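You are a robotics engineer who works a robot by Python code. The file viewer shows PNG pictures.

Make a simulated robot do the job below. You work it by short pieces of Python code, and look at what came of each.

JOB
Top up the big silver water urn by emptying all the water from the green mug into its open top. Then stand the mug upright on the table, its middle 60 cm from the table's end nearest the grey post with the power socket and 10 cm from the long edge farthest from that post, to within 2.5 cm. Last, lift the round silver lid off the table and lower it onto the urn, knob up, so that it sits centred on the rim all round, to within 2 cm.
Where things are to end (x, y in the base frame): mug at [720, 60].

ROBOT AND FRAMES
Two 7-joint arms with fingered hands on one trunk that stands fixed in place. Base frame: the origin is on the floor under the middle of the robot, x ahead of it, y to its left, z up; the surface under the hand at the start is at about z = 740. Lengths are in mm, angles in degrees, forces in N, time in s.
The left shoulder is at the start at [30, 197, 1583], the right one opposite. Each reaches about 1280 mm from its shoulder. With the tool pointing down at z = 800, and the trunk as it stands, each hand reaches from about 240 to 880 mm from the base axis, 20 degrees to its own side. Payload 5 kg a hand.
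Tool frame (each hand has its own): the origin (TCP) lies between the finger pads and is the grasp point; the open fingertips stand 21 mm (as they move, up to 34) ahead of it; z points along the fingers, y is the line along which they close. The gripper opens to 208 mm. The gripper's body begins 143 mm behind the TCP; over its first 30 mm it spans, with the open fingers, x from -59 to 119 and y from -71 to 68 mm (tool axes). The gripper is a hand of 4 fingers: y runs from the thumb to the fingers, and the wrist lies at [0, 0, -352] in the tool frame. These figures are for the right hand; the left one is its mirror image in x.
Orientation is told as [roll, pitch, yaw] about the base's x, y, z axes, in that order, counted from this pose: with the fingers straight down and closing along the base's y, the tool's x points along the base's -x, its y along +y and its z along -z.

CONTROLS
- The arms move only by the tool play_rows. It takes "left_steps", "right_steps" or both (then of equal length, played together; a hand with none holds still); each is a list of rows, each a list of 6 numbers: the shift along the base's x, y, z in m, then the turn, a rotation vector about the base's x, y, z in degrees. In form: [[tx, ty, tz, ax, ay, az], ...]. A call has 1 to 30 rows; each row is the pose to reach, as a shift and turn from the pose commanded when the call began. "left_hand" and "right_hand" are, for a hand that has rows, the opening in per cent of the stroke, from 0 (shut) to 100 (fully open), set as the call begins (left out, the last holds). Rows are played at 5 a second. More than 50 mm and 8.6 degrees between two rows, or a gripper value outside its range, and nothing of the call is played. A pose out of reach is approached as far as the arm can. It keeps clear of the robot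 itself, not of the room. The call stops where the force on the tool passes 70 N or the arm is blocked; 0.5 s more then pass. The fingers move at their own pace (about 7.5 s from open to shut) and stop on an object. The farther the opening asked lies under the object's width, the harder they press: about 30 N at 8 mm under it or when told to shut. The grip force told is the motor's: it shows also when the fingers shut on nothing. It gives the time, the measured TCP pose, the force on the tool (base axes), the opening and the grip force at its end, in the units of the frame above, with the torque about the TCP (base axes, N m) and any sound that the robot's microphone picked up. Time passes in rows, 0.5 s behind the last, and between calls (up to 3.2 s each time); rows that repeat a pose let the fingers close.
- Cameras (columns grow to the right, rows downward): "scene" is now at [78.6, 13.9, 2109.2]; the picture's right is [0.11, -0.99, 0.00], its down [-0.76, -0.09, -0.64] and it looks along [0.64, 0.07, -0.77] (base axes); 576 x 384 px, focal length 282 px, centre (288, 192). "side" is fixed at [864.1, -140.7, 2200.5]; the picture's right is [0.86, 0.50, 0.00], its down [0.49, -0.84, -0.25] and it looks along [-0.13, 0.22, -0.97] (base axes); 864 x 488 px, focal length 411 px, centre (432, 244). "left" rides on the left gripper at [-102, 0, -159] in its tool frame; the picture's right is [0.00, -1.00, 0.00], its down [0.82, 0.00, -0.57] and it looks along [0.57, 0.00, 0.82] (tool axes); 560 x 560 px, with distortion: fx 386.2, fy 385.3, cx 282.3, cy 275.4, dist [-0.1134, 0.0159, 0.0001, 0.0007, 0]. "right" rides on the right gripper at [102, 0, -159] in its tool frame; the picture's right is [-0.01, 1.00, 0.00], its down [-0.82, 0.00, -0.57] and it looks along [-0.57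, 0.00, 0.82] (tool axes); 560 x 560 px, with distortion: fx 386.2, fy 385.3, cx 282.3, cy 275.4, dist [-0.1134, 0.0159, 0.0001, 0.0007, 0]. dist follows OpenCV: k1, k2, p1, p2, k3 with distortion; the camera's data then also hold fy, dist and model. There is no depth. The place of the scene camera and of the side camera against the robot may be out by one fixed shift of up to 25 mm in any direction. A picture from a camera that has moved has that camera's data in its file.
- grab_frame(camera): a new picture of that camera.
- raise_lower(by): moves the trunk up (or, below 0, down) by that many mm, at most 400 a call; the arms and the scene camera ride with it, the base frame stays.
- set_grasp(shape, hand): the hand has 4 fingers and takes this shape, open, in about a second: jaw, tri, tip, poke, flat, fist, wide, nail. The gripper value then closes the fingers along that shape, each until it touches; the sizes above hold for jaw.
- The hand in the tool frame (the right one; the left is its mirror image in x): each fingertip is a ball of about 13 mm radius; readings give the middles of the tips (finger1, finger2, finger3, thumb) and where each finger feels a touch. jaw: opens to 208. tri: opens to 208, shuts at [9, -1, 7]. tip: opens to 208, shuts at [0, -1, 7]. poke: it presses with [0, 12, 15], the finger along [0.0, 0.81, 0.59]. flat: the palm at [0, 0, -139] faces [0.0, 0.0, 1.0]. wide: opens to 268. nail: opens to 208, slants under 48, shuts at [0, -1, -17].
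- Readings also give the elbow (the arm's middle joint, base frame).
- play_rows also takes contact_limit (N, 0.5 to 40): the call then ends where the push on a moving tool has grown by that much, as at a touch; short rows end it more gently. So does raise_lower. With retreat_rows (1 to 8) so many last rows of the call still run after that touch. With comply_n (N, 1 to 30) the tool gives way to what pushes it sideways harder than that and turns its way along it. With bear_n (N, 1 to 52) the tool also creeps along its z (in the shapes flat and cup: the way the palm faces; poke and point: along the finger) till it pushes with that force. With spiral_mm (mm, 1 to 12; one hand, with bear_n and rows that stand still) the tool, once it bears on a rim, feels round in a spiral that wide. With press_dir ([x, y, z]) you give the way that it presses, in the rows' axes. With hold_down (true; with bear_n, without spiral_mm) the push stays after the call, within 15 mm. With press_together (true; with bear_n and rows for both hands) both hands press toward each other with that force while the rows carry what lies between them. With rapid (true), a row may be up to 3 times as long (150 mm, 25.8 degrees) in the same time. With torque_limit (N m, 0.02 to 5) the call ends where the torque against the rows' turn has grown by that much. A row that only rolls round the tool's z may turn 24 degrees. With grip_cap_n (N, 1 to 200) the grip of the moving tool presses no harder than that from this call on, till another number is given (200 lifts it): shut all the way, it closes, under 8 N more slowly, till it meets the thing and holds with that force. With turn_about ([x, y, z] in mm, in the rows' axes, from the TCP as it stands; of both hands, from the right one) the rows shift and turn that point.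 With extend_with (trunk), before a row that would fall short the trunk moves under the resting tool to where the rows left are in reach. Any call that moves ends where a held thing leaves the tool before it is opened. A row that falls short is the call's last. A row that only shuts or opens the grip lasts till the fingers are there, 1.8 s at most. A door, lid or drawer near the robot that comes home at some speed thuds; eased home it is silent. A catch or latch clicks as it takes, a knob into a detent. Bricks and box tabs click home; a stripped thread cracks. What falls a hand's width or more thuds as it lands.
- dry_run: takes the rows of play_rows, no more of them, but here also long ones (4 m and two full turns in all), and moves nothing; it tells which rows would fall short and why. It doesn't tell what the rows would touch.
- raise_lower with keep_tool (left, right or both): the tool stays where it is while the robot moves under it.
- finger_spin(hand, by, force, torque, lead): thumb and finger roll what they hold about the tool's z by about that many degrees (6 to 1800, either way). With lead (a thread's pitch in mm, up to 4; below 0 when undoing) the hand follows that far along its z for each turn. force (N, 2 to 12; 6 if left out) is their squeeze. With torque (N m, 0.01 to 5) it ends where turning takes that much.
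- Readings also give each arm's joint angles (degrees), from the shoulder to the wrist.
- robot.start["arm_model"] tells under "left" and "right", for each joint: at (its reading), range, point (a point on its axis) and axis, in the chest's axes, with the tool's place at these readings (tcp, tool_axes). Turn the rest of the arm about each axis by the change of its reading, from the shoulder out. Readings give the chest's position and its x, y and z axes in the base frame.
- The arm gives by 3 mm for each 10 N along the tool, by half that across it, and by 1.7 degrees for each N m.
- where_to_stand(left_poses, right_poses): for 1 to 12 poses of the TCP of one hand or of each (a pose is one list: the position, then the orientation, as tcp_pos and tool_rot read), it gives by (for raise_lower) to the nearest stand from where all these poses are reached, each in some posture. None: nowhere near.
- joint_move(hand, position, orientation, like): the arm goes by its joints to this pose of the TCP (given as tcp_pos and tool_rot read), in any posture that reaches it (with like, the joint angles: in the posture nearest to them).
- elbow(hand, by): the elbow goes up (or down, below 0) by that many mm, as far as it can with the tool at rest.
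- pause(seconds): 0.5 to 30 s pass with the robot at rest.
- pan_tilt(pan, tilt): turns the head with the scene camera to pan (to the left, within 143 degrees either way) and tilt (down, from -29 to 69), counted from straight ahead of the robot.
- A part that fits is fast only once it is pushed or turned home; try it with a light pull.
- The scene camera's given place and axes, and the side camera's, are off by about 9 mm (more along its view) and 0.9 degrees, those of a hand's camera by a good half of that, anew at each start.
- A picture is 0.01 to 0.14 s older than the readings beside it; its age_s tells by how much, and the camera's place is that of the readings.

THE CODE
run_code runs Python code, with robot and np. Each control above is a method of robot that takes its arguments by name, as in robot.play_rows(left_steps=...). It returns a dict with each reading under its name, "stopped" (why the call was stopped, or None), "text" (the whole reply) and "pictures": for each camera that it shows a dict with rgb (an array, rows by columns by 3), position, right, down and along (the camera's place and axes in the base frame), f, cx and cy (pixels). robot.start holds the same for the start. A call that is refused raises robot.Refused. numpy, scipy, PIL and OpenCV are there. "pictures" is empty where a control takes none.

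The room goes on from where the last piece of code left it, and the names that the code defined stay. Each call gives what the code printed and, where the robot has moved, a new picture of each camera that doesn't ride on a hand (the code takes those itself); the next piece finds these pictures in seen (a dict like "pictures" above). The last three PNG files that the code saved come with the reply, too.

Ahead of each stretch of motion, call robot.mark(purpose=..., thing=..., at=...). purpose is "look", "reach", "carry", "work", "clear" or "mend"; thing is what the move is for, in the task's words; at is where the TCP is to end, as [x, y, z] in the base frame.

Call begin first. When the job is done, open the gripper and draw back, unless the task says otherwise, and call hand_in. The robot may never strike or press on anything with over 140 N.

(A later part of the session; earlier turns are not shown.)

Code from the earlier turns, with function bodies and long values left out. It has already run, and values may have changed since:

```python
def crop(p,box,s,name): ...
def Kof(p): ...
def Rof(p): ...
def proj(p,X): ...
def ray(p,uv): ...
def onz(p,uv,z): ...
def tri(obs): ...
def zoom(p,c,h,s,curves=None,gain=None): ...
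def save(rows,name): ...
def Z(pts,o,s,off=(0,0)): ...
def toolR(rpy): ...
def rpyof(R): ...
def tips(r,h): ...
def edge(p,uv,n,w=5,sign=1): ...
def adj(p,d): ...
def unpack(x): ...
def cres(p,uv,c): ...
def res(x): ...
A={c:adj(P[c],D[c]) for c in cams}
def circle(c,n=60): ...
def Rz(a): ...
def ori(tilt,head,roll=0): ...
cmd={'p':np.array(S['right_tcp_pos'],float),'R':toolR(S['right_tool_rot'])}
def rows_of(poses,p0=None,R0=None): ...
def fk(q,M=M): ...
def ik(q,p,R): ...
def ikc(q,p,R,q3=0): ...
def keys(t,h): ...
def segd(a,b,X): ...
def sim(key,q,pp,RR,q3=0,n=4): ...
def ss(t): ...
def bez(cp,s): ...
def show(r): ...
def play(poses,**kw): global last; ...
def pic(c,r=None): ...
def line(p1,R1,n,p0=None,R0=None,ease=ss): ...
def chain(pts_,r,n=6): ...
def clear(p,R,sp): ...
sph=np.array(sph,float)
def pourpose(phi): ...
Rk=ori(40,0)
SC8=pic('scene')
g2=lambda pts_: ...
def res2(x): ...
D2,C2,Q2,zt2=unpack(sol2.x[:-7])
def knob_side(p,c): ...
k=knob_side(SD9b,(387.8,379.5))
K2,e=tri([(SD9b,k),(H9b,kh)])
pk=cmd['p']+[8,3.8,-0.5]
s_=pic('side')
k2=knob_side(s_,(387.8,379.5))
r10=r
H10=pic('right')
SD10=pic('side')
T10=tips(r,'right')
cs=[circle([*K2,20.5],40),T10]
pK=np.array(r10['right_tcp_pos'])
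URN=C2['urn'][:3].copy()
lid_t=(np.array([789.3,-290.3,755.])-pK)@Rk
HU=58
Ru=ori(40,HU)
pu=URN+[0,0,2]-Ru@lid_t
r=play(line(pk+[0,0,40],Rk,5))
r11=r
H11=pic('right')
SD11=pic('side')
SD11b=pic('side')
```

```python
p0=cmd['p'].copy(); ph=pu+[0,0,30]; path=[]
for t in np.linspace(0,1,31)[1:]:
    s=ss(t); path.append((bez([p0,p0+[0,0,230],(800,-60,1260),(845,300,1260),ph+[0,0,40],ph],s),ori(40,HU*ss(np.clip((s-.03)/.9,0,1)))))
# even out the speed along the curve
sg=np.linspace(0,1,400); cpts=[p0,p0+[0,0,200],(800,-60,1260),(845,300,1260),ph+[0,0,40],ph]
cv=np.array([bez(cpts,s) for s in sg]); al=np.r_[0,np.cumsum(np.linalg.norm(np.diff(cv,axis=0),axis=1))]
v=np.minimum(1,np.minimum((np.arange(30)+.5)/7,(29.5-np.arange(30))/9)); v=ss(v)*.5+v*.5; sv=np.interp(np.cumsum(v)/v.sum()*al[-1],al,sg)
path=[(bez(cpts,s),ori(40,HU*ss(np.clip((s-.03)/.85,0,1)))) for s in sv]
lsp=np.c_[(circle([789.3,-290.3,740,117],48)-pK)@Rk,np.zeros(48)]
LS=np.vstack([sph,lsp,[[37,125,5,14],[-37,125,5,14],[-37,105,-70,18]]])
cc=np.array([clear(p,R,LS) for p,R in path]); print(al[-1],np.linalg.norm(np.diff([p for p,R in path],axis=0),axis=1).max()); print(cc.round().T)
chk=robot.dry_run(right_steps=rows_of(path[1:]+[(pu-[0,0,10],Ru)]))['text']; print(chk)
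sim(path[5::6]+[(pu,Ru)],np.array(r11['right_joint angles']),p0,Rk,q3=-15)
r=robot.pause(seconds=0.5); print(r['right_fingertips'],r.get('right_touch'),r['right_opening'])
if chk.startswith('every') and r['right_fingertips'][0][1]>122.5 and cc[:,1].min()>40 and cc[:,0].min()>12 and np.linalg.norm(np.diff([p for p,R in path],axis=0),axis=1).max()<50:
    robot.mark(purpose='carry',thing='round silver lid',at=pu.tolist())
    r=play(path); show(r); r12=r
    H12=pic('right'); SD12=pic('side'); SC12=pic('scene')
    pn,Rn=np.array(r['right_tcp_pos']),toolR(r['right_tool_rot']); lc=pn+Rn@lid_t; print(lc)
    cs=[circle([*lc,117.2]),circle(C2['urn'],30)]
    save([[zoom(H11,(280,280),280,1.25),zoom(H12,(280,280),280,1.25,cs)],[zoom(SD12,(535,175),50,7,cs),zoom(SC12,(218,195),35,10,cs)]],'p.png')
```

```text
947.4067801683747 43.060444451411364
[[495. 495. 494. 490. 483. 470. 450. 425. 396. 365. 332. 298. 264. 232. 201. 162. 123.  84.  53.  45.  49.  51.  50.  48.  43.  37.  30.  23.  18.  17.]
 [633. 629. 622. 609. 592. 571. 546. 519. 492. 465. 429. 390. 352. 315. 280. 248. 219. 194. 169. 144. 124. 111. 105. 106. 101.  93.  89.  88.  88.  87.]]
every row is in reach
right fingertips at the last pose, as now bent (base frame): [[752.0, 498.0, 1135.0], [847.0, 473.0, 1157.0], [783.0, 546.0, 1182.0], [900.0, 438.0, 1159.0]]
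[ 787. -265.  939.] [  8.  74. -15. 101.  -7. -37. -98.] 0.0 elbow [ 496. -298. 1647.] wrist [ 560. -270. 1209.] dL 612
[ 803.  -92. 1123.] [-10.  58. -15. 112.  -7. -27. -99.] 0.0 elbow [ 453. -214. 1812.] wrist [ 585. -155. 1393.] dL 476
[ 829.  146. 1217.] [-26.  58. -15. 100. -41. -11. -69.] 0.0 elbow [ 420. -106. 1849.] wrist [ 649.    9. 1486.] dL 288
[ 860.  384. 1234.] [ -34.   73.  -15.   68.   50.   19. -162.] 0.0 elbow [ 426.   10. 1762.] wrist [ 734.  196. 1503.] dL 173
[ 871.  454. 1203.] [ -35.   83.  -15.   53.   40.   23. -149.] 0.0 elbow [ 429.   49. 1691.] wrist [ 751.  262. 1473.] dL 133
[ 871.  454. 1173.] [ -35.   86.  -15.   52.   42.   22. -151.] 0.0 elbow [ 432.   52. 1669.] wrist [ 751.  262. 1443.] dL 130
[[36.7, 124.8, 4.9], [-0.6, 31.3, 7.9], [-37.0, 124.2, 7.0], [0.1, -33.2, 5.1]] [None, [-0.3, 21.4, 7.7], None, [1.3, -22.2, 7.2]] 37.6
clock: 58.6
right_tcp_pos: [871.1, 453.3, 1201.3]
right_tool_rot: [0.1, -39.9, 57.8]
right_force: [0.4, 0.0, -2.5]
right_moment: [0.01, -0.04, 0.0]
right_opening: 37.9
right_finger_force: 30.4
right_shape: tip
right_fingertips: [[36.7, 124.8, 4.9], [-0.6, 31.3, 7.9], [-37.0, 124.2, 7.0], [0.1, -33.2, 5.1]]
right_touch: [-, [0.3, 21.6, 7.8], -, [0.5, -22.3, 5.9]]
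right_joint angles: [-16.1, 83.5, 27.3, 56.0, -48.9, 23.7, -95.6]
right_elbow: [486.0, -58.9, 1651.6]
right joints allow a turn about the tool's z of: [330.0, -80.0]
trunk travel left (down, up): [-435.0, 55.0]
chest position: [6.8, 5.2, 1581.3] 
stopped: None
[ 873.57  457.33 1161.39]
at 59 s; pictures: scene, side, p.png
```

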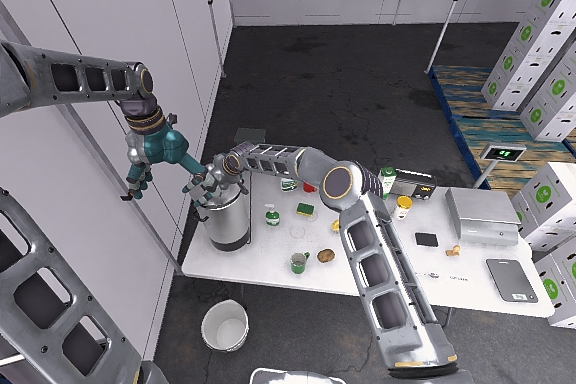

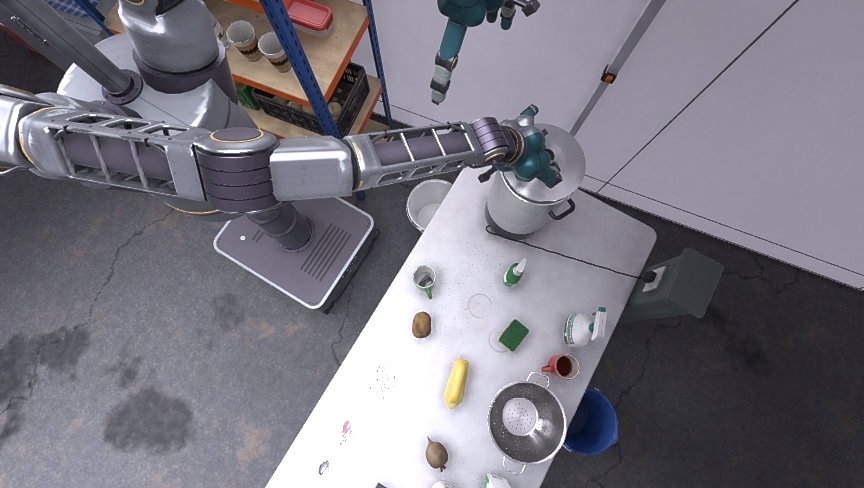

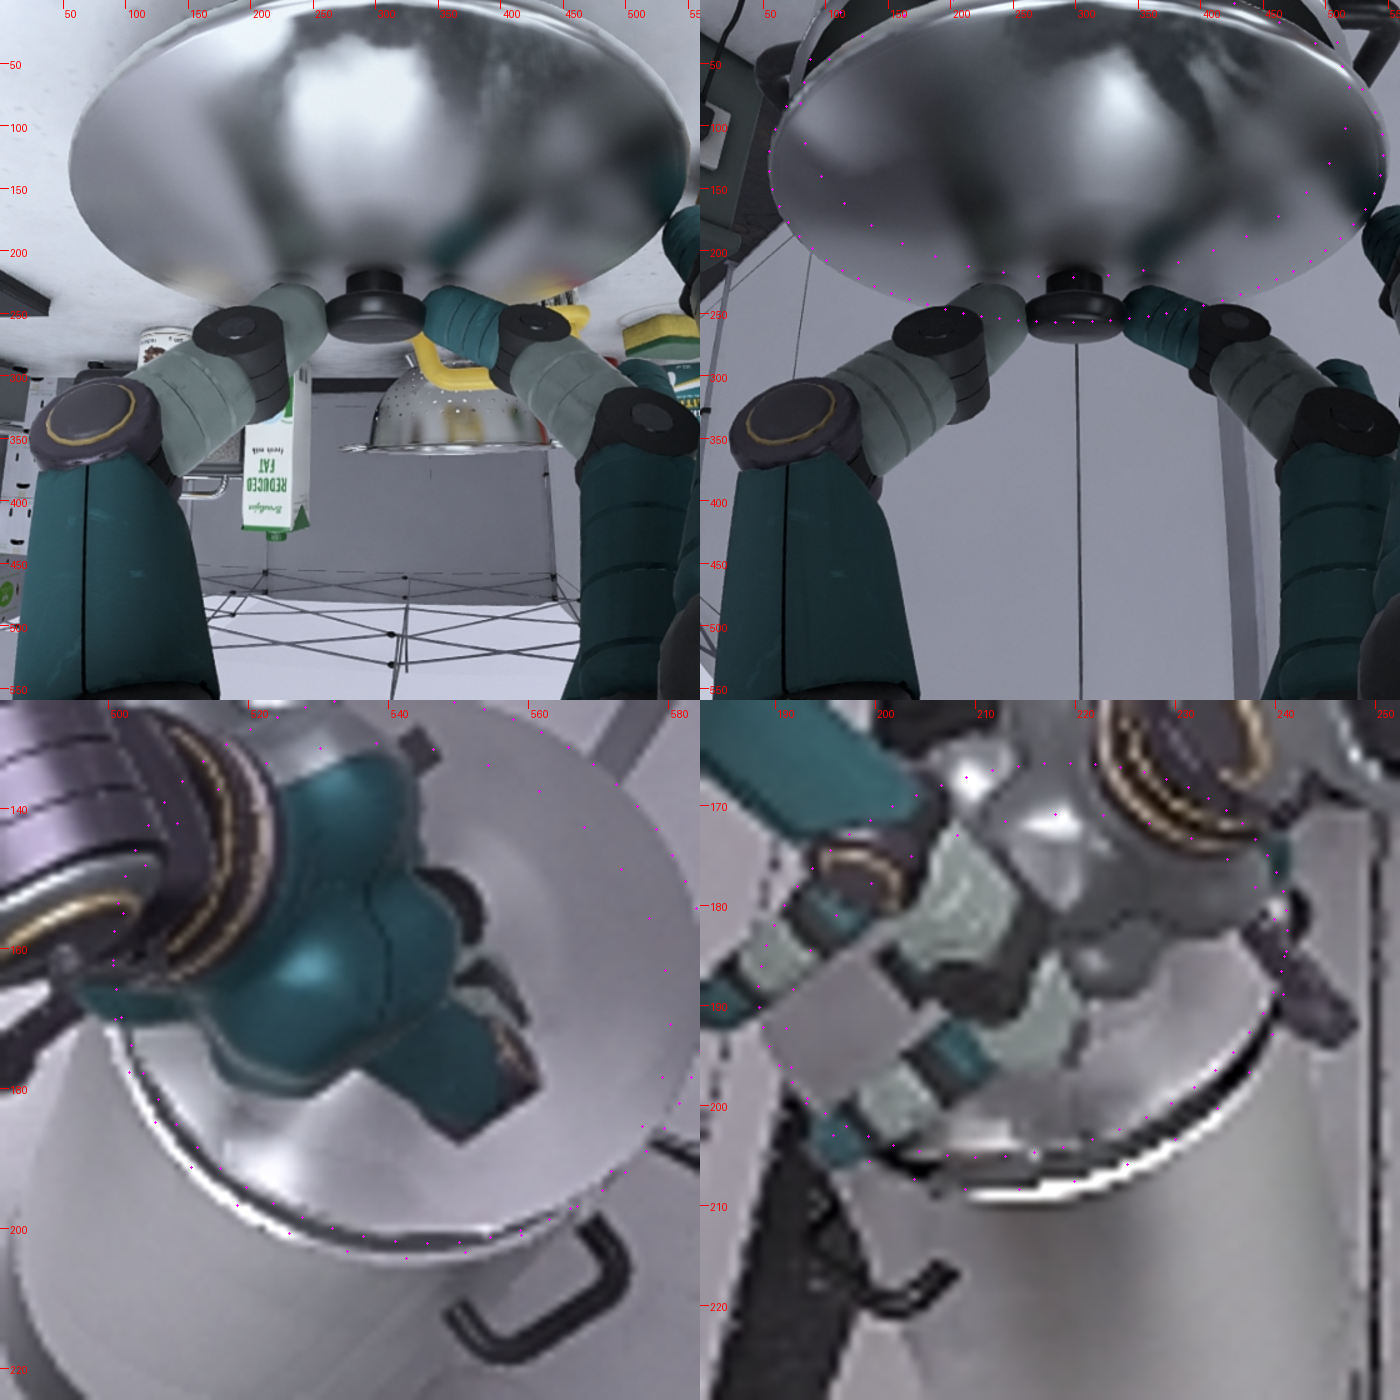

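```python
def avg(c,n=4):
    fr=[pic(c) for _ in range(n)]; a=dict(fr[-1]); a['rgb']=np.mean([f['rgb'] for f in fr],0).astype(np.uint8); return a
H12=avg('right'); SD12=avg('side'); SC12=avg('scene')
cs=[circle([*lc,117.2],120),circle(C2['urn'],120)]
def br(p): q=dict(p); q['rgb']=(255*(p['rgb']/255.)**.6).astype(np.uint8); return q
save([[zoom(br(H12),(100,75),75,5,cs),zoom(br(H12),(485,75),75,5,cs)]],'q.png')
cs=[circle([*lc,117.2],60),circle(C2['urn'],30)]
save([[zoom(SD12,(542,164),48,12,cs)]],'r.png')
save([[zoom(SC8,(218,195),35,10,cs[1:]),zoom(SC12,(218,195),35,10,cs)]],'s.png')
```

```text
at 59 s; pictures: q.png, r.png, s.png
```

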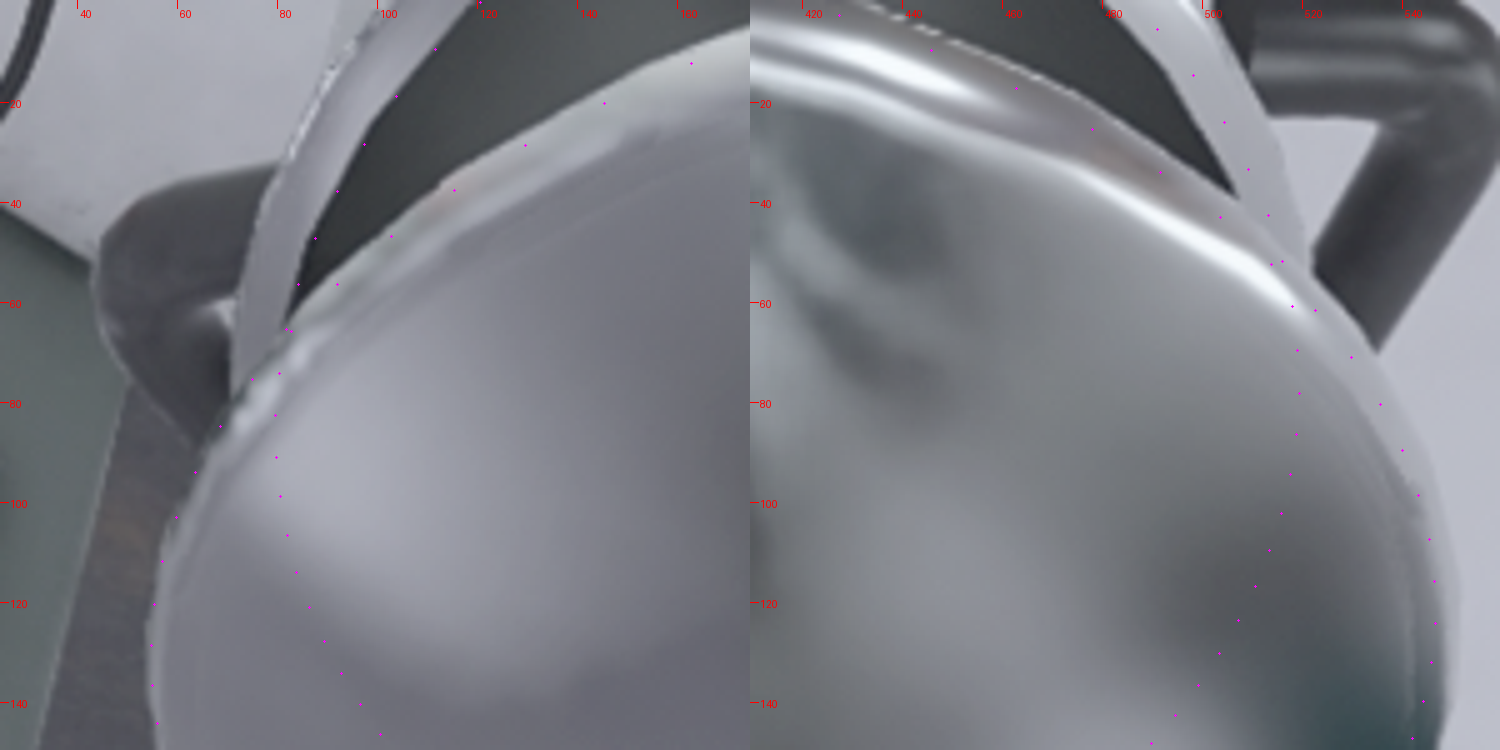

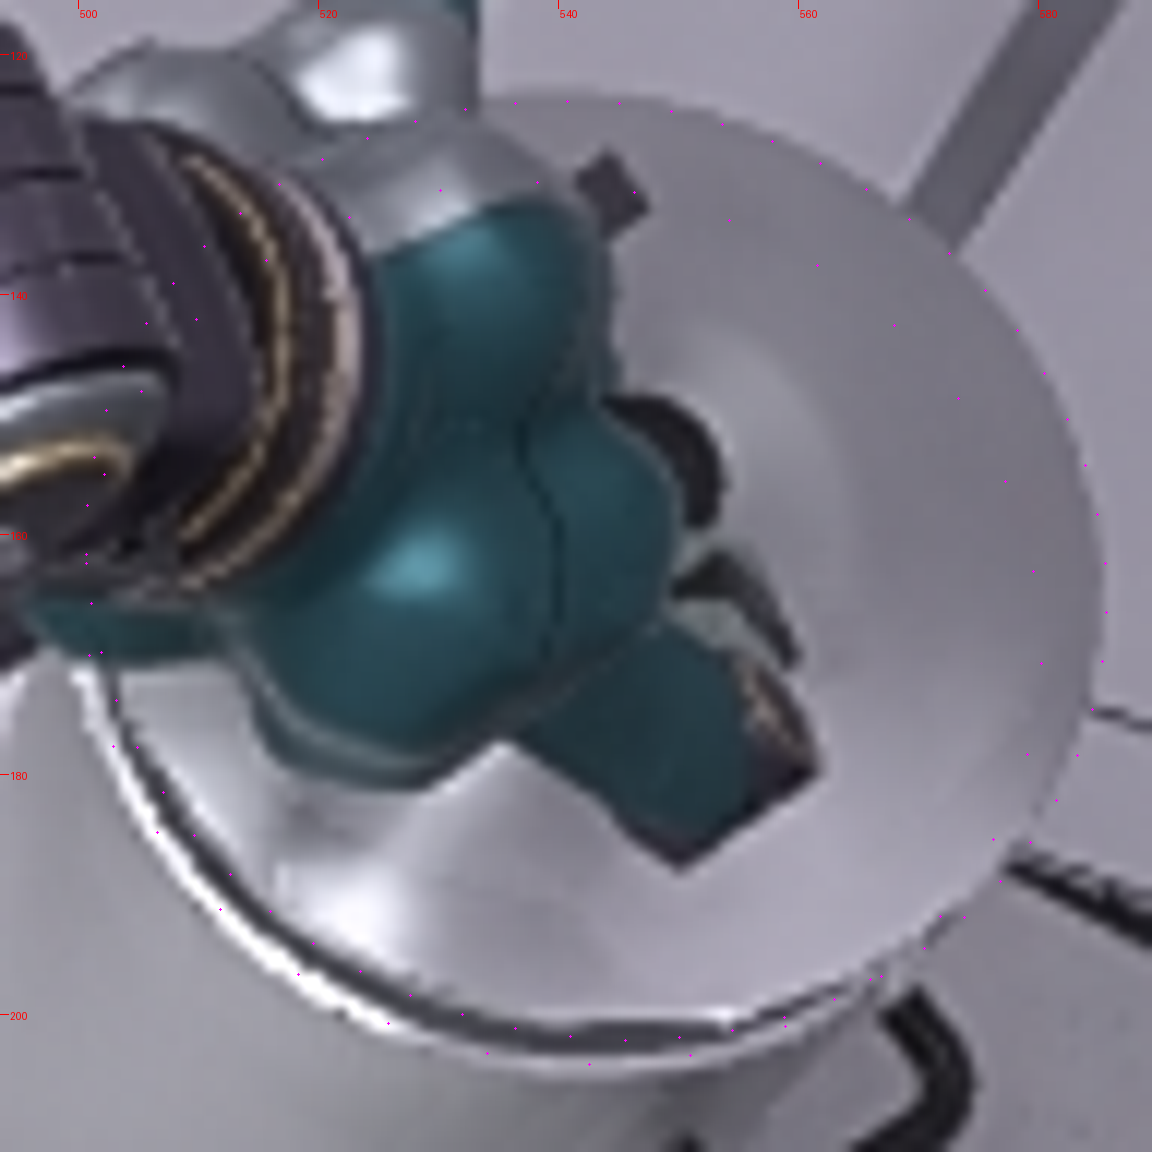

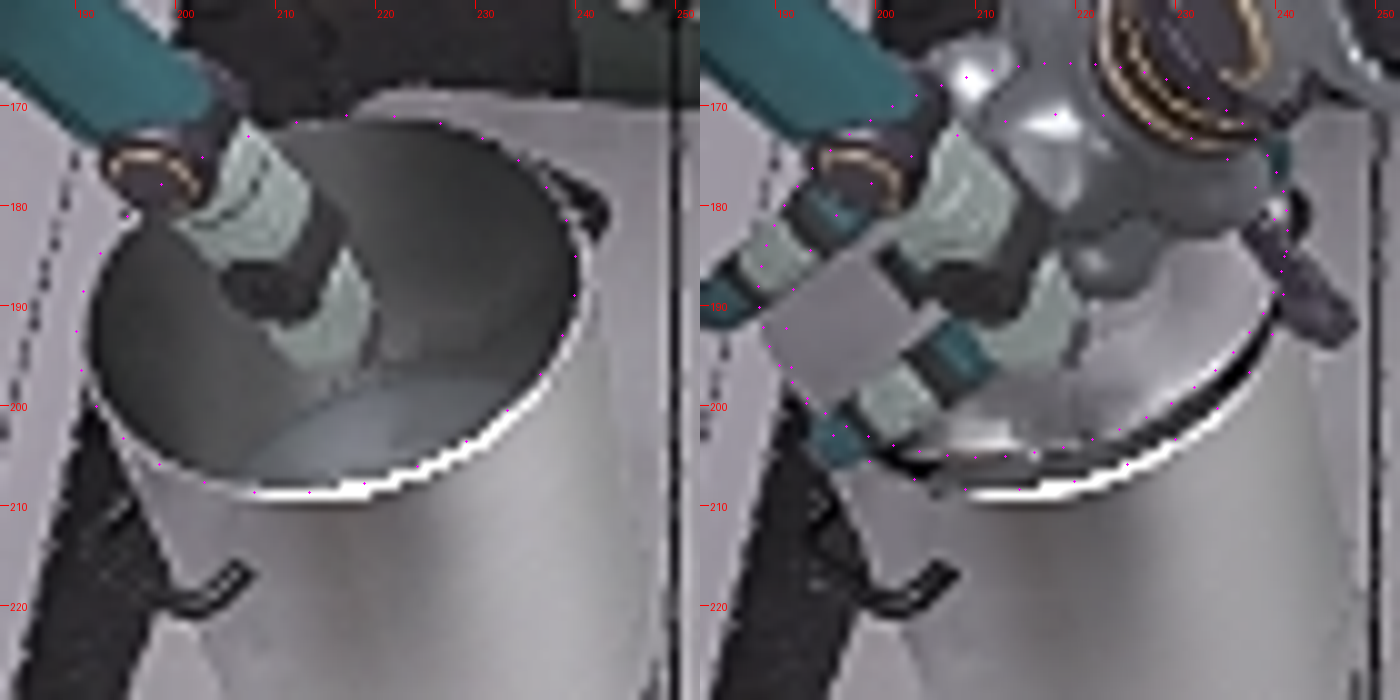

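```python
pu2=pu+[1.2,-1.7,0]; p0=cmd['p'].copy()
path=[(np.r_[pu2[:2],z],Ru) for z in [1199,1194,1189,1185,1181,1178,1175,1172,1169,1166,1163]]
robot.mark(purpose='carry',thing='round silver lid',at=pu2.tolist())
r=play(path,contact_limit=4.0); show(r); r13=r
H13=avg('right',2); SD13=avg('side',2); SC13=avg('scene',2)
pn,Rn=np.array(r['right_tcp_pos']),toolR(r['right_tool_rot']); lc=pn+Rn@lid_t; print(lc)
cs=[circle([*lc,117.2])]
save([[zoom(H12,(280,280),280,1.25),zoom(H13,(280,280),280,1.25)],[zoom(SD13,(535,175),50,7,cs),zoom(SC13,(218,195),35,10,cs)]],'t.png')
```

```text
clock: 61.1
right_tcp_pos: [871.6, 450.6, 1173.4]
right_tool_rot: [-0.1, -39.9, 58.0]
right_force: [0.7, 1.1, -1.4]
right_moment: [-0.08, -0.07, -0.04]
right_opening: 37.8
right_finger_force: 30.8
right_shape: tip
right_fingertips: [[36.7, 124.8, 4.9], [-0.6, 31.3, 7.9], [-37.0, 124.2, 7.0], [0.1, -33.2, 5.1]]
right_touch: [-, [0.8, 22.7, 7.9], -, [1.6, -23.8, 7.8]]
right_joint angles: [-15.8, 85.7, 26.8, 54.8, -49.3, 22.3, -96.3]
right_elbow: [489.3, -56.1, 1630.1]
right joints allow a turn about the tool's z of: [330.0, -80.0]
trunk travel left (down, up): [-435.0, 55.0]
chest position: [6.8, 5.2, 1581.3]
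stopped in row 10 (right hand): the force on the tool changed by as much as was asked; the commanded pose now lies on the row's line, as far along as the tool got 
stopped: stopped in row 10 (right hand): the force on the tool changed by as much as was asked; the commanded pose now lies on the row's line, as far along as the tool got
[ 874.16  454.58 1133.49]
at 61 s; pictures: scene, side, t.png
```

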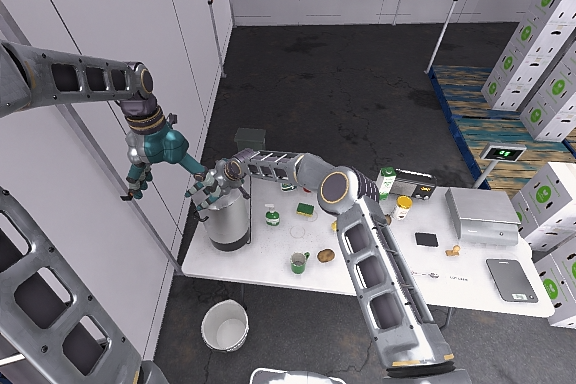

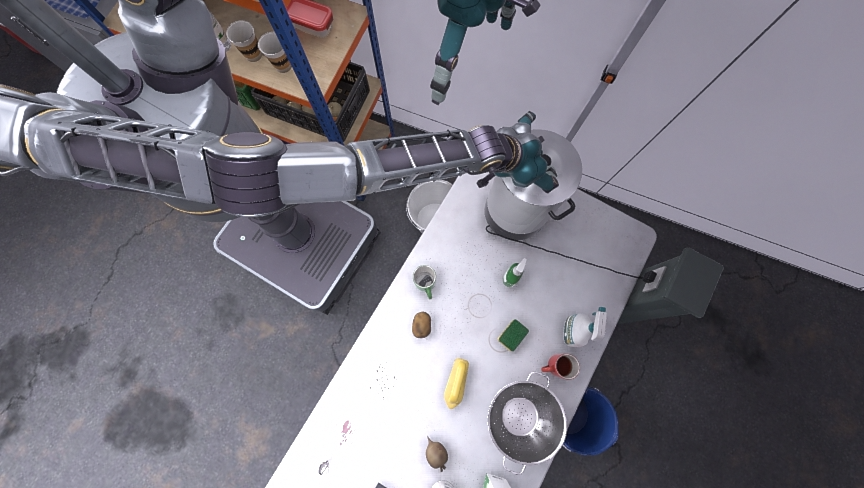

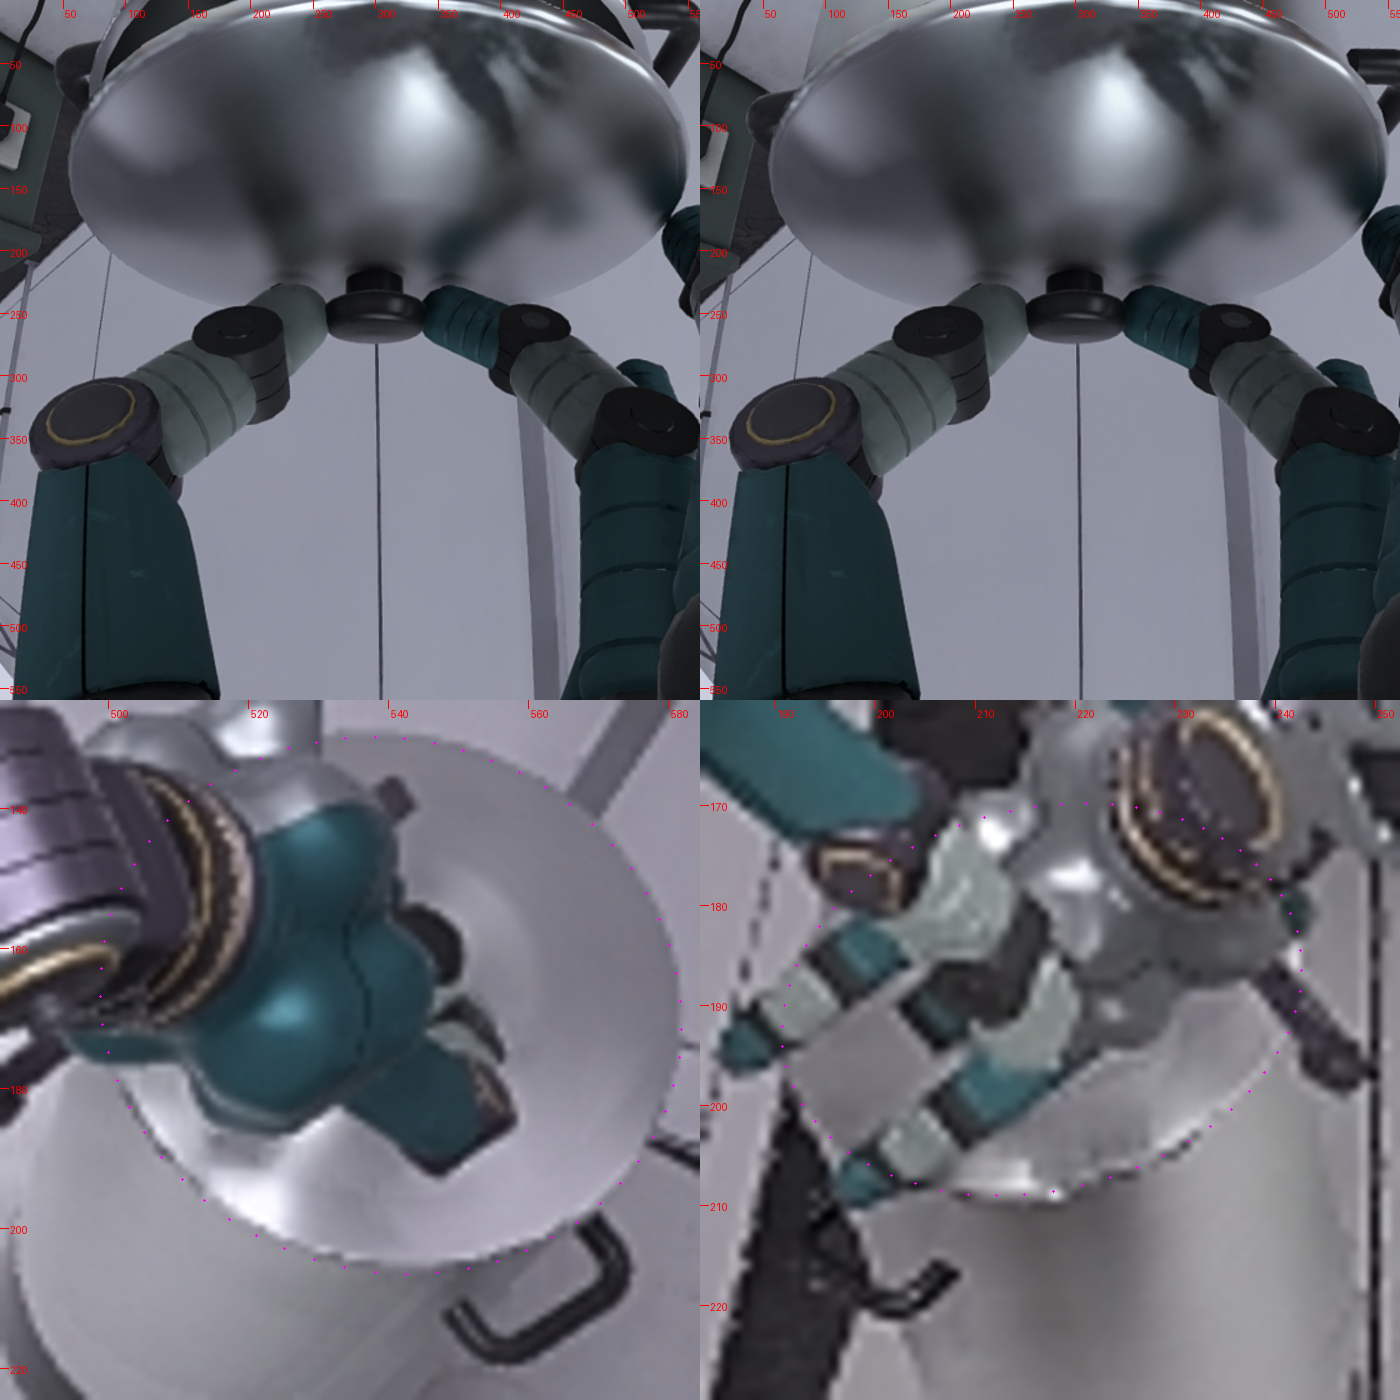

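```python
cmd['p']=np.r_[pu2[:2],1173.]; cmd['R']=Ru.copy(); p0=cmd['p'].copy(); pe=np.array([820,270,1300.])
path=[(bez([p0,p0+[-3,-5,60],(850,370,1290),pe],ss(t)),Ru) for t in np.linspace(0,1,11)[1:]]
print(np.array([clear(p,R,np.vstack([sph,[[37,164,-20,14],[-37,164,-20,14]]])) for p,R in path]).min(0))
robot.mark(purpose='clear',thing='round silver lid',at=pe.tolist())
r=play([(p0,Ru)],right_hand=30); print(r['right_opening'],r['right_force'],r.get('right_touch'),r['stopped'])
if r['right_opening']>47:
    r=play(path); show(r)
SD14=avg('side',3); SC14=avg('scene',3); H14=pic('right')
cs=[circle([*URN[:2],1134,117.2]),circle([*URN[:2],1168,20.5],20),circle([720,60,837,37],30),circle([720,60,744,36],30)]
save([[zoom(SD14,(535,175),50,7,cs),zoom(SC14,(218,195),35,10,cs)],[zoom(H14,(280,280),280,1.25,cs),zoom(SC14,(305,260),25,14,cs)]],'u.png')
save([[zoom(A['side'],(490,310),175,2.3),zoom(SD14,(490,310),175,2.3)]],'v.png')
```

```text
[24.59 86.33]
62.5 [-0.1, -0.5, -0.8] None None
clock: 65.4
right_tcp_pos: [819.0, 268.9, 1301.1]
right_tool_rot: [0.2, -40.0, 57.7]
right_force: [0.2, 1.0, 0.0]
right_moment: [-0.01, 0.02, 0.01]
right_opening: 62.6
right_finger_force: 0.0
right_shape: tip
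right_fingertips: [[37.8, 163.9, -19.5], [0.4, 44.5, 9.6], [-36.7, 164.4, -19.5], [-0.2, -47.4, 6.1]]
right_joint angles: [-3.7, 58.8, 25.6, 89.1, -49.4, 15.8, -92.9]
right_elbow: [454.1, -222.7, 1800.5]
right joints allow a turn about the tool's z of: [360.0, -90.0]
trunk travel left (down, up): [-435.0, 55.0]
chest position: [6.0, 3.0, 1580.3] 
stopped: None
at 65 s; pictures: scene, side, u.png, v.png
```

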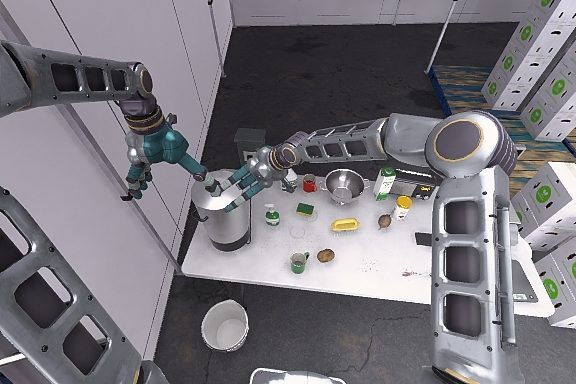

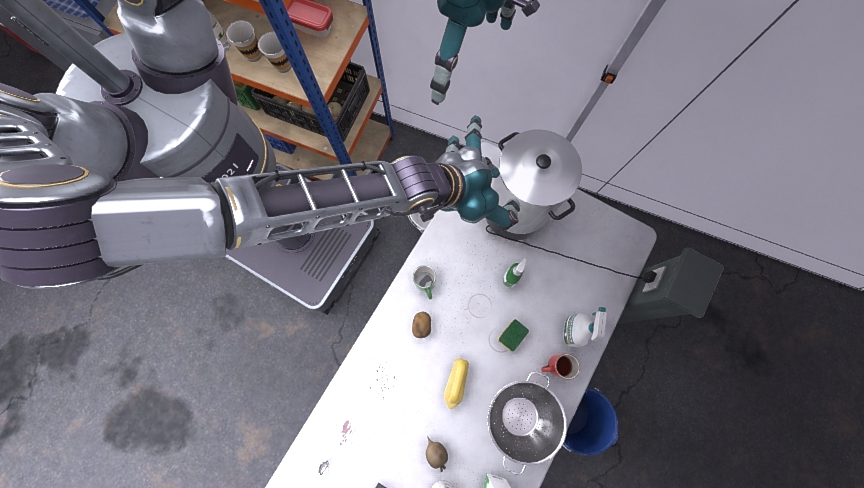

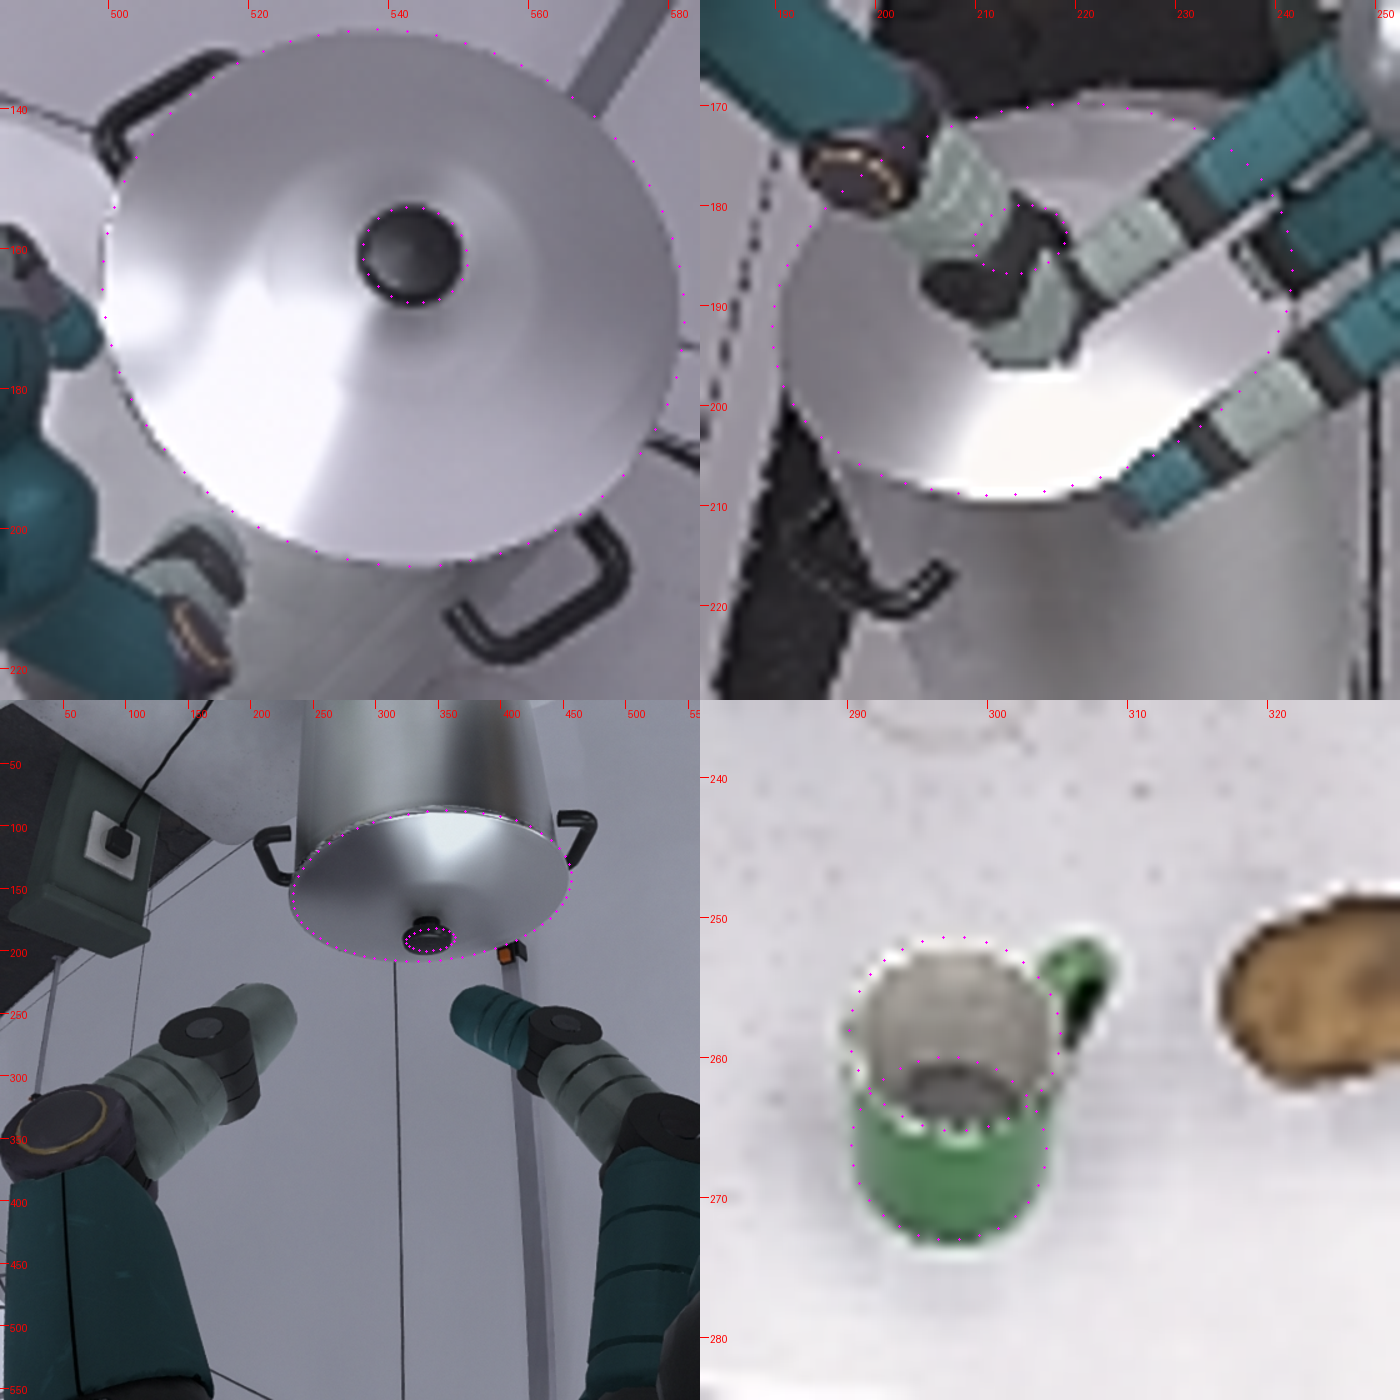

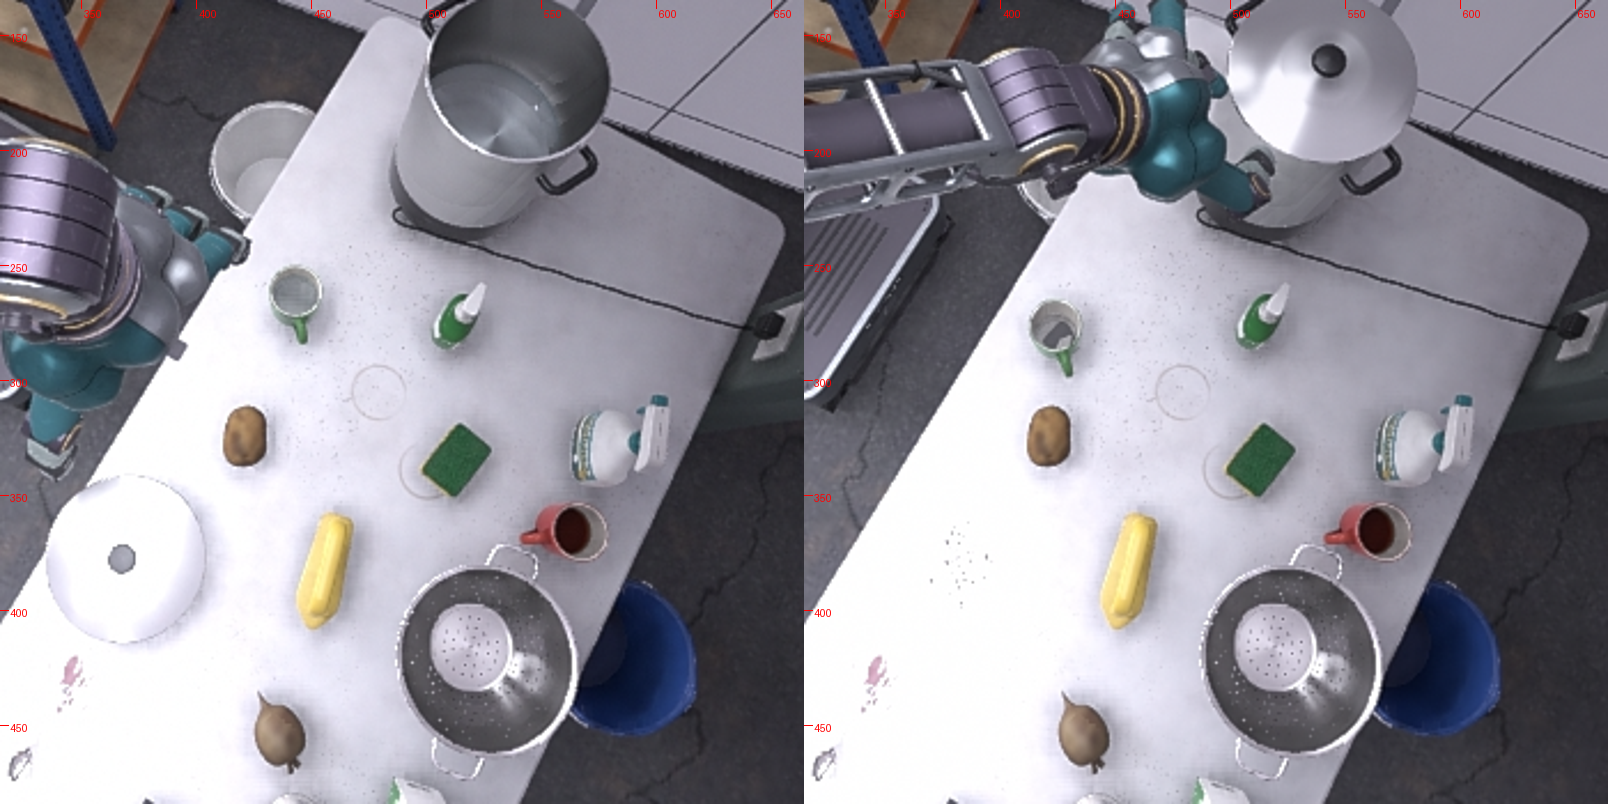

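Request:
hand_in()

```text
Handed in.
```

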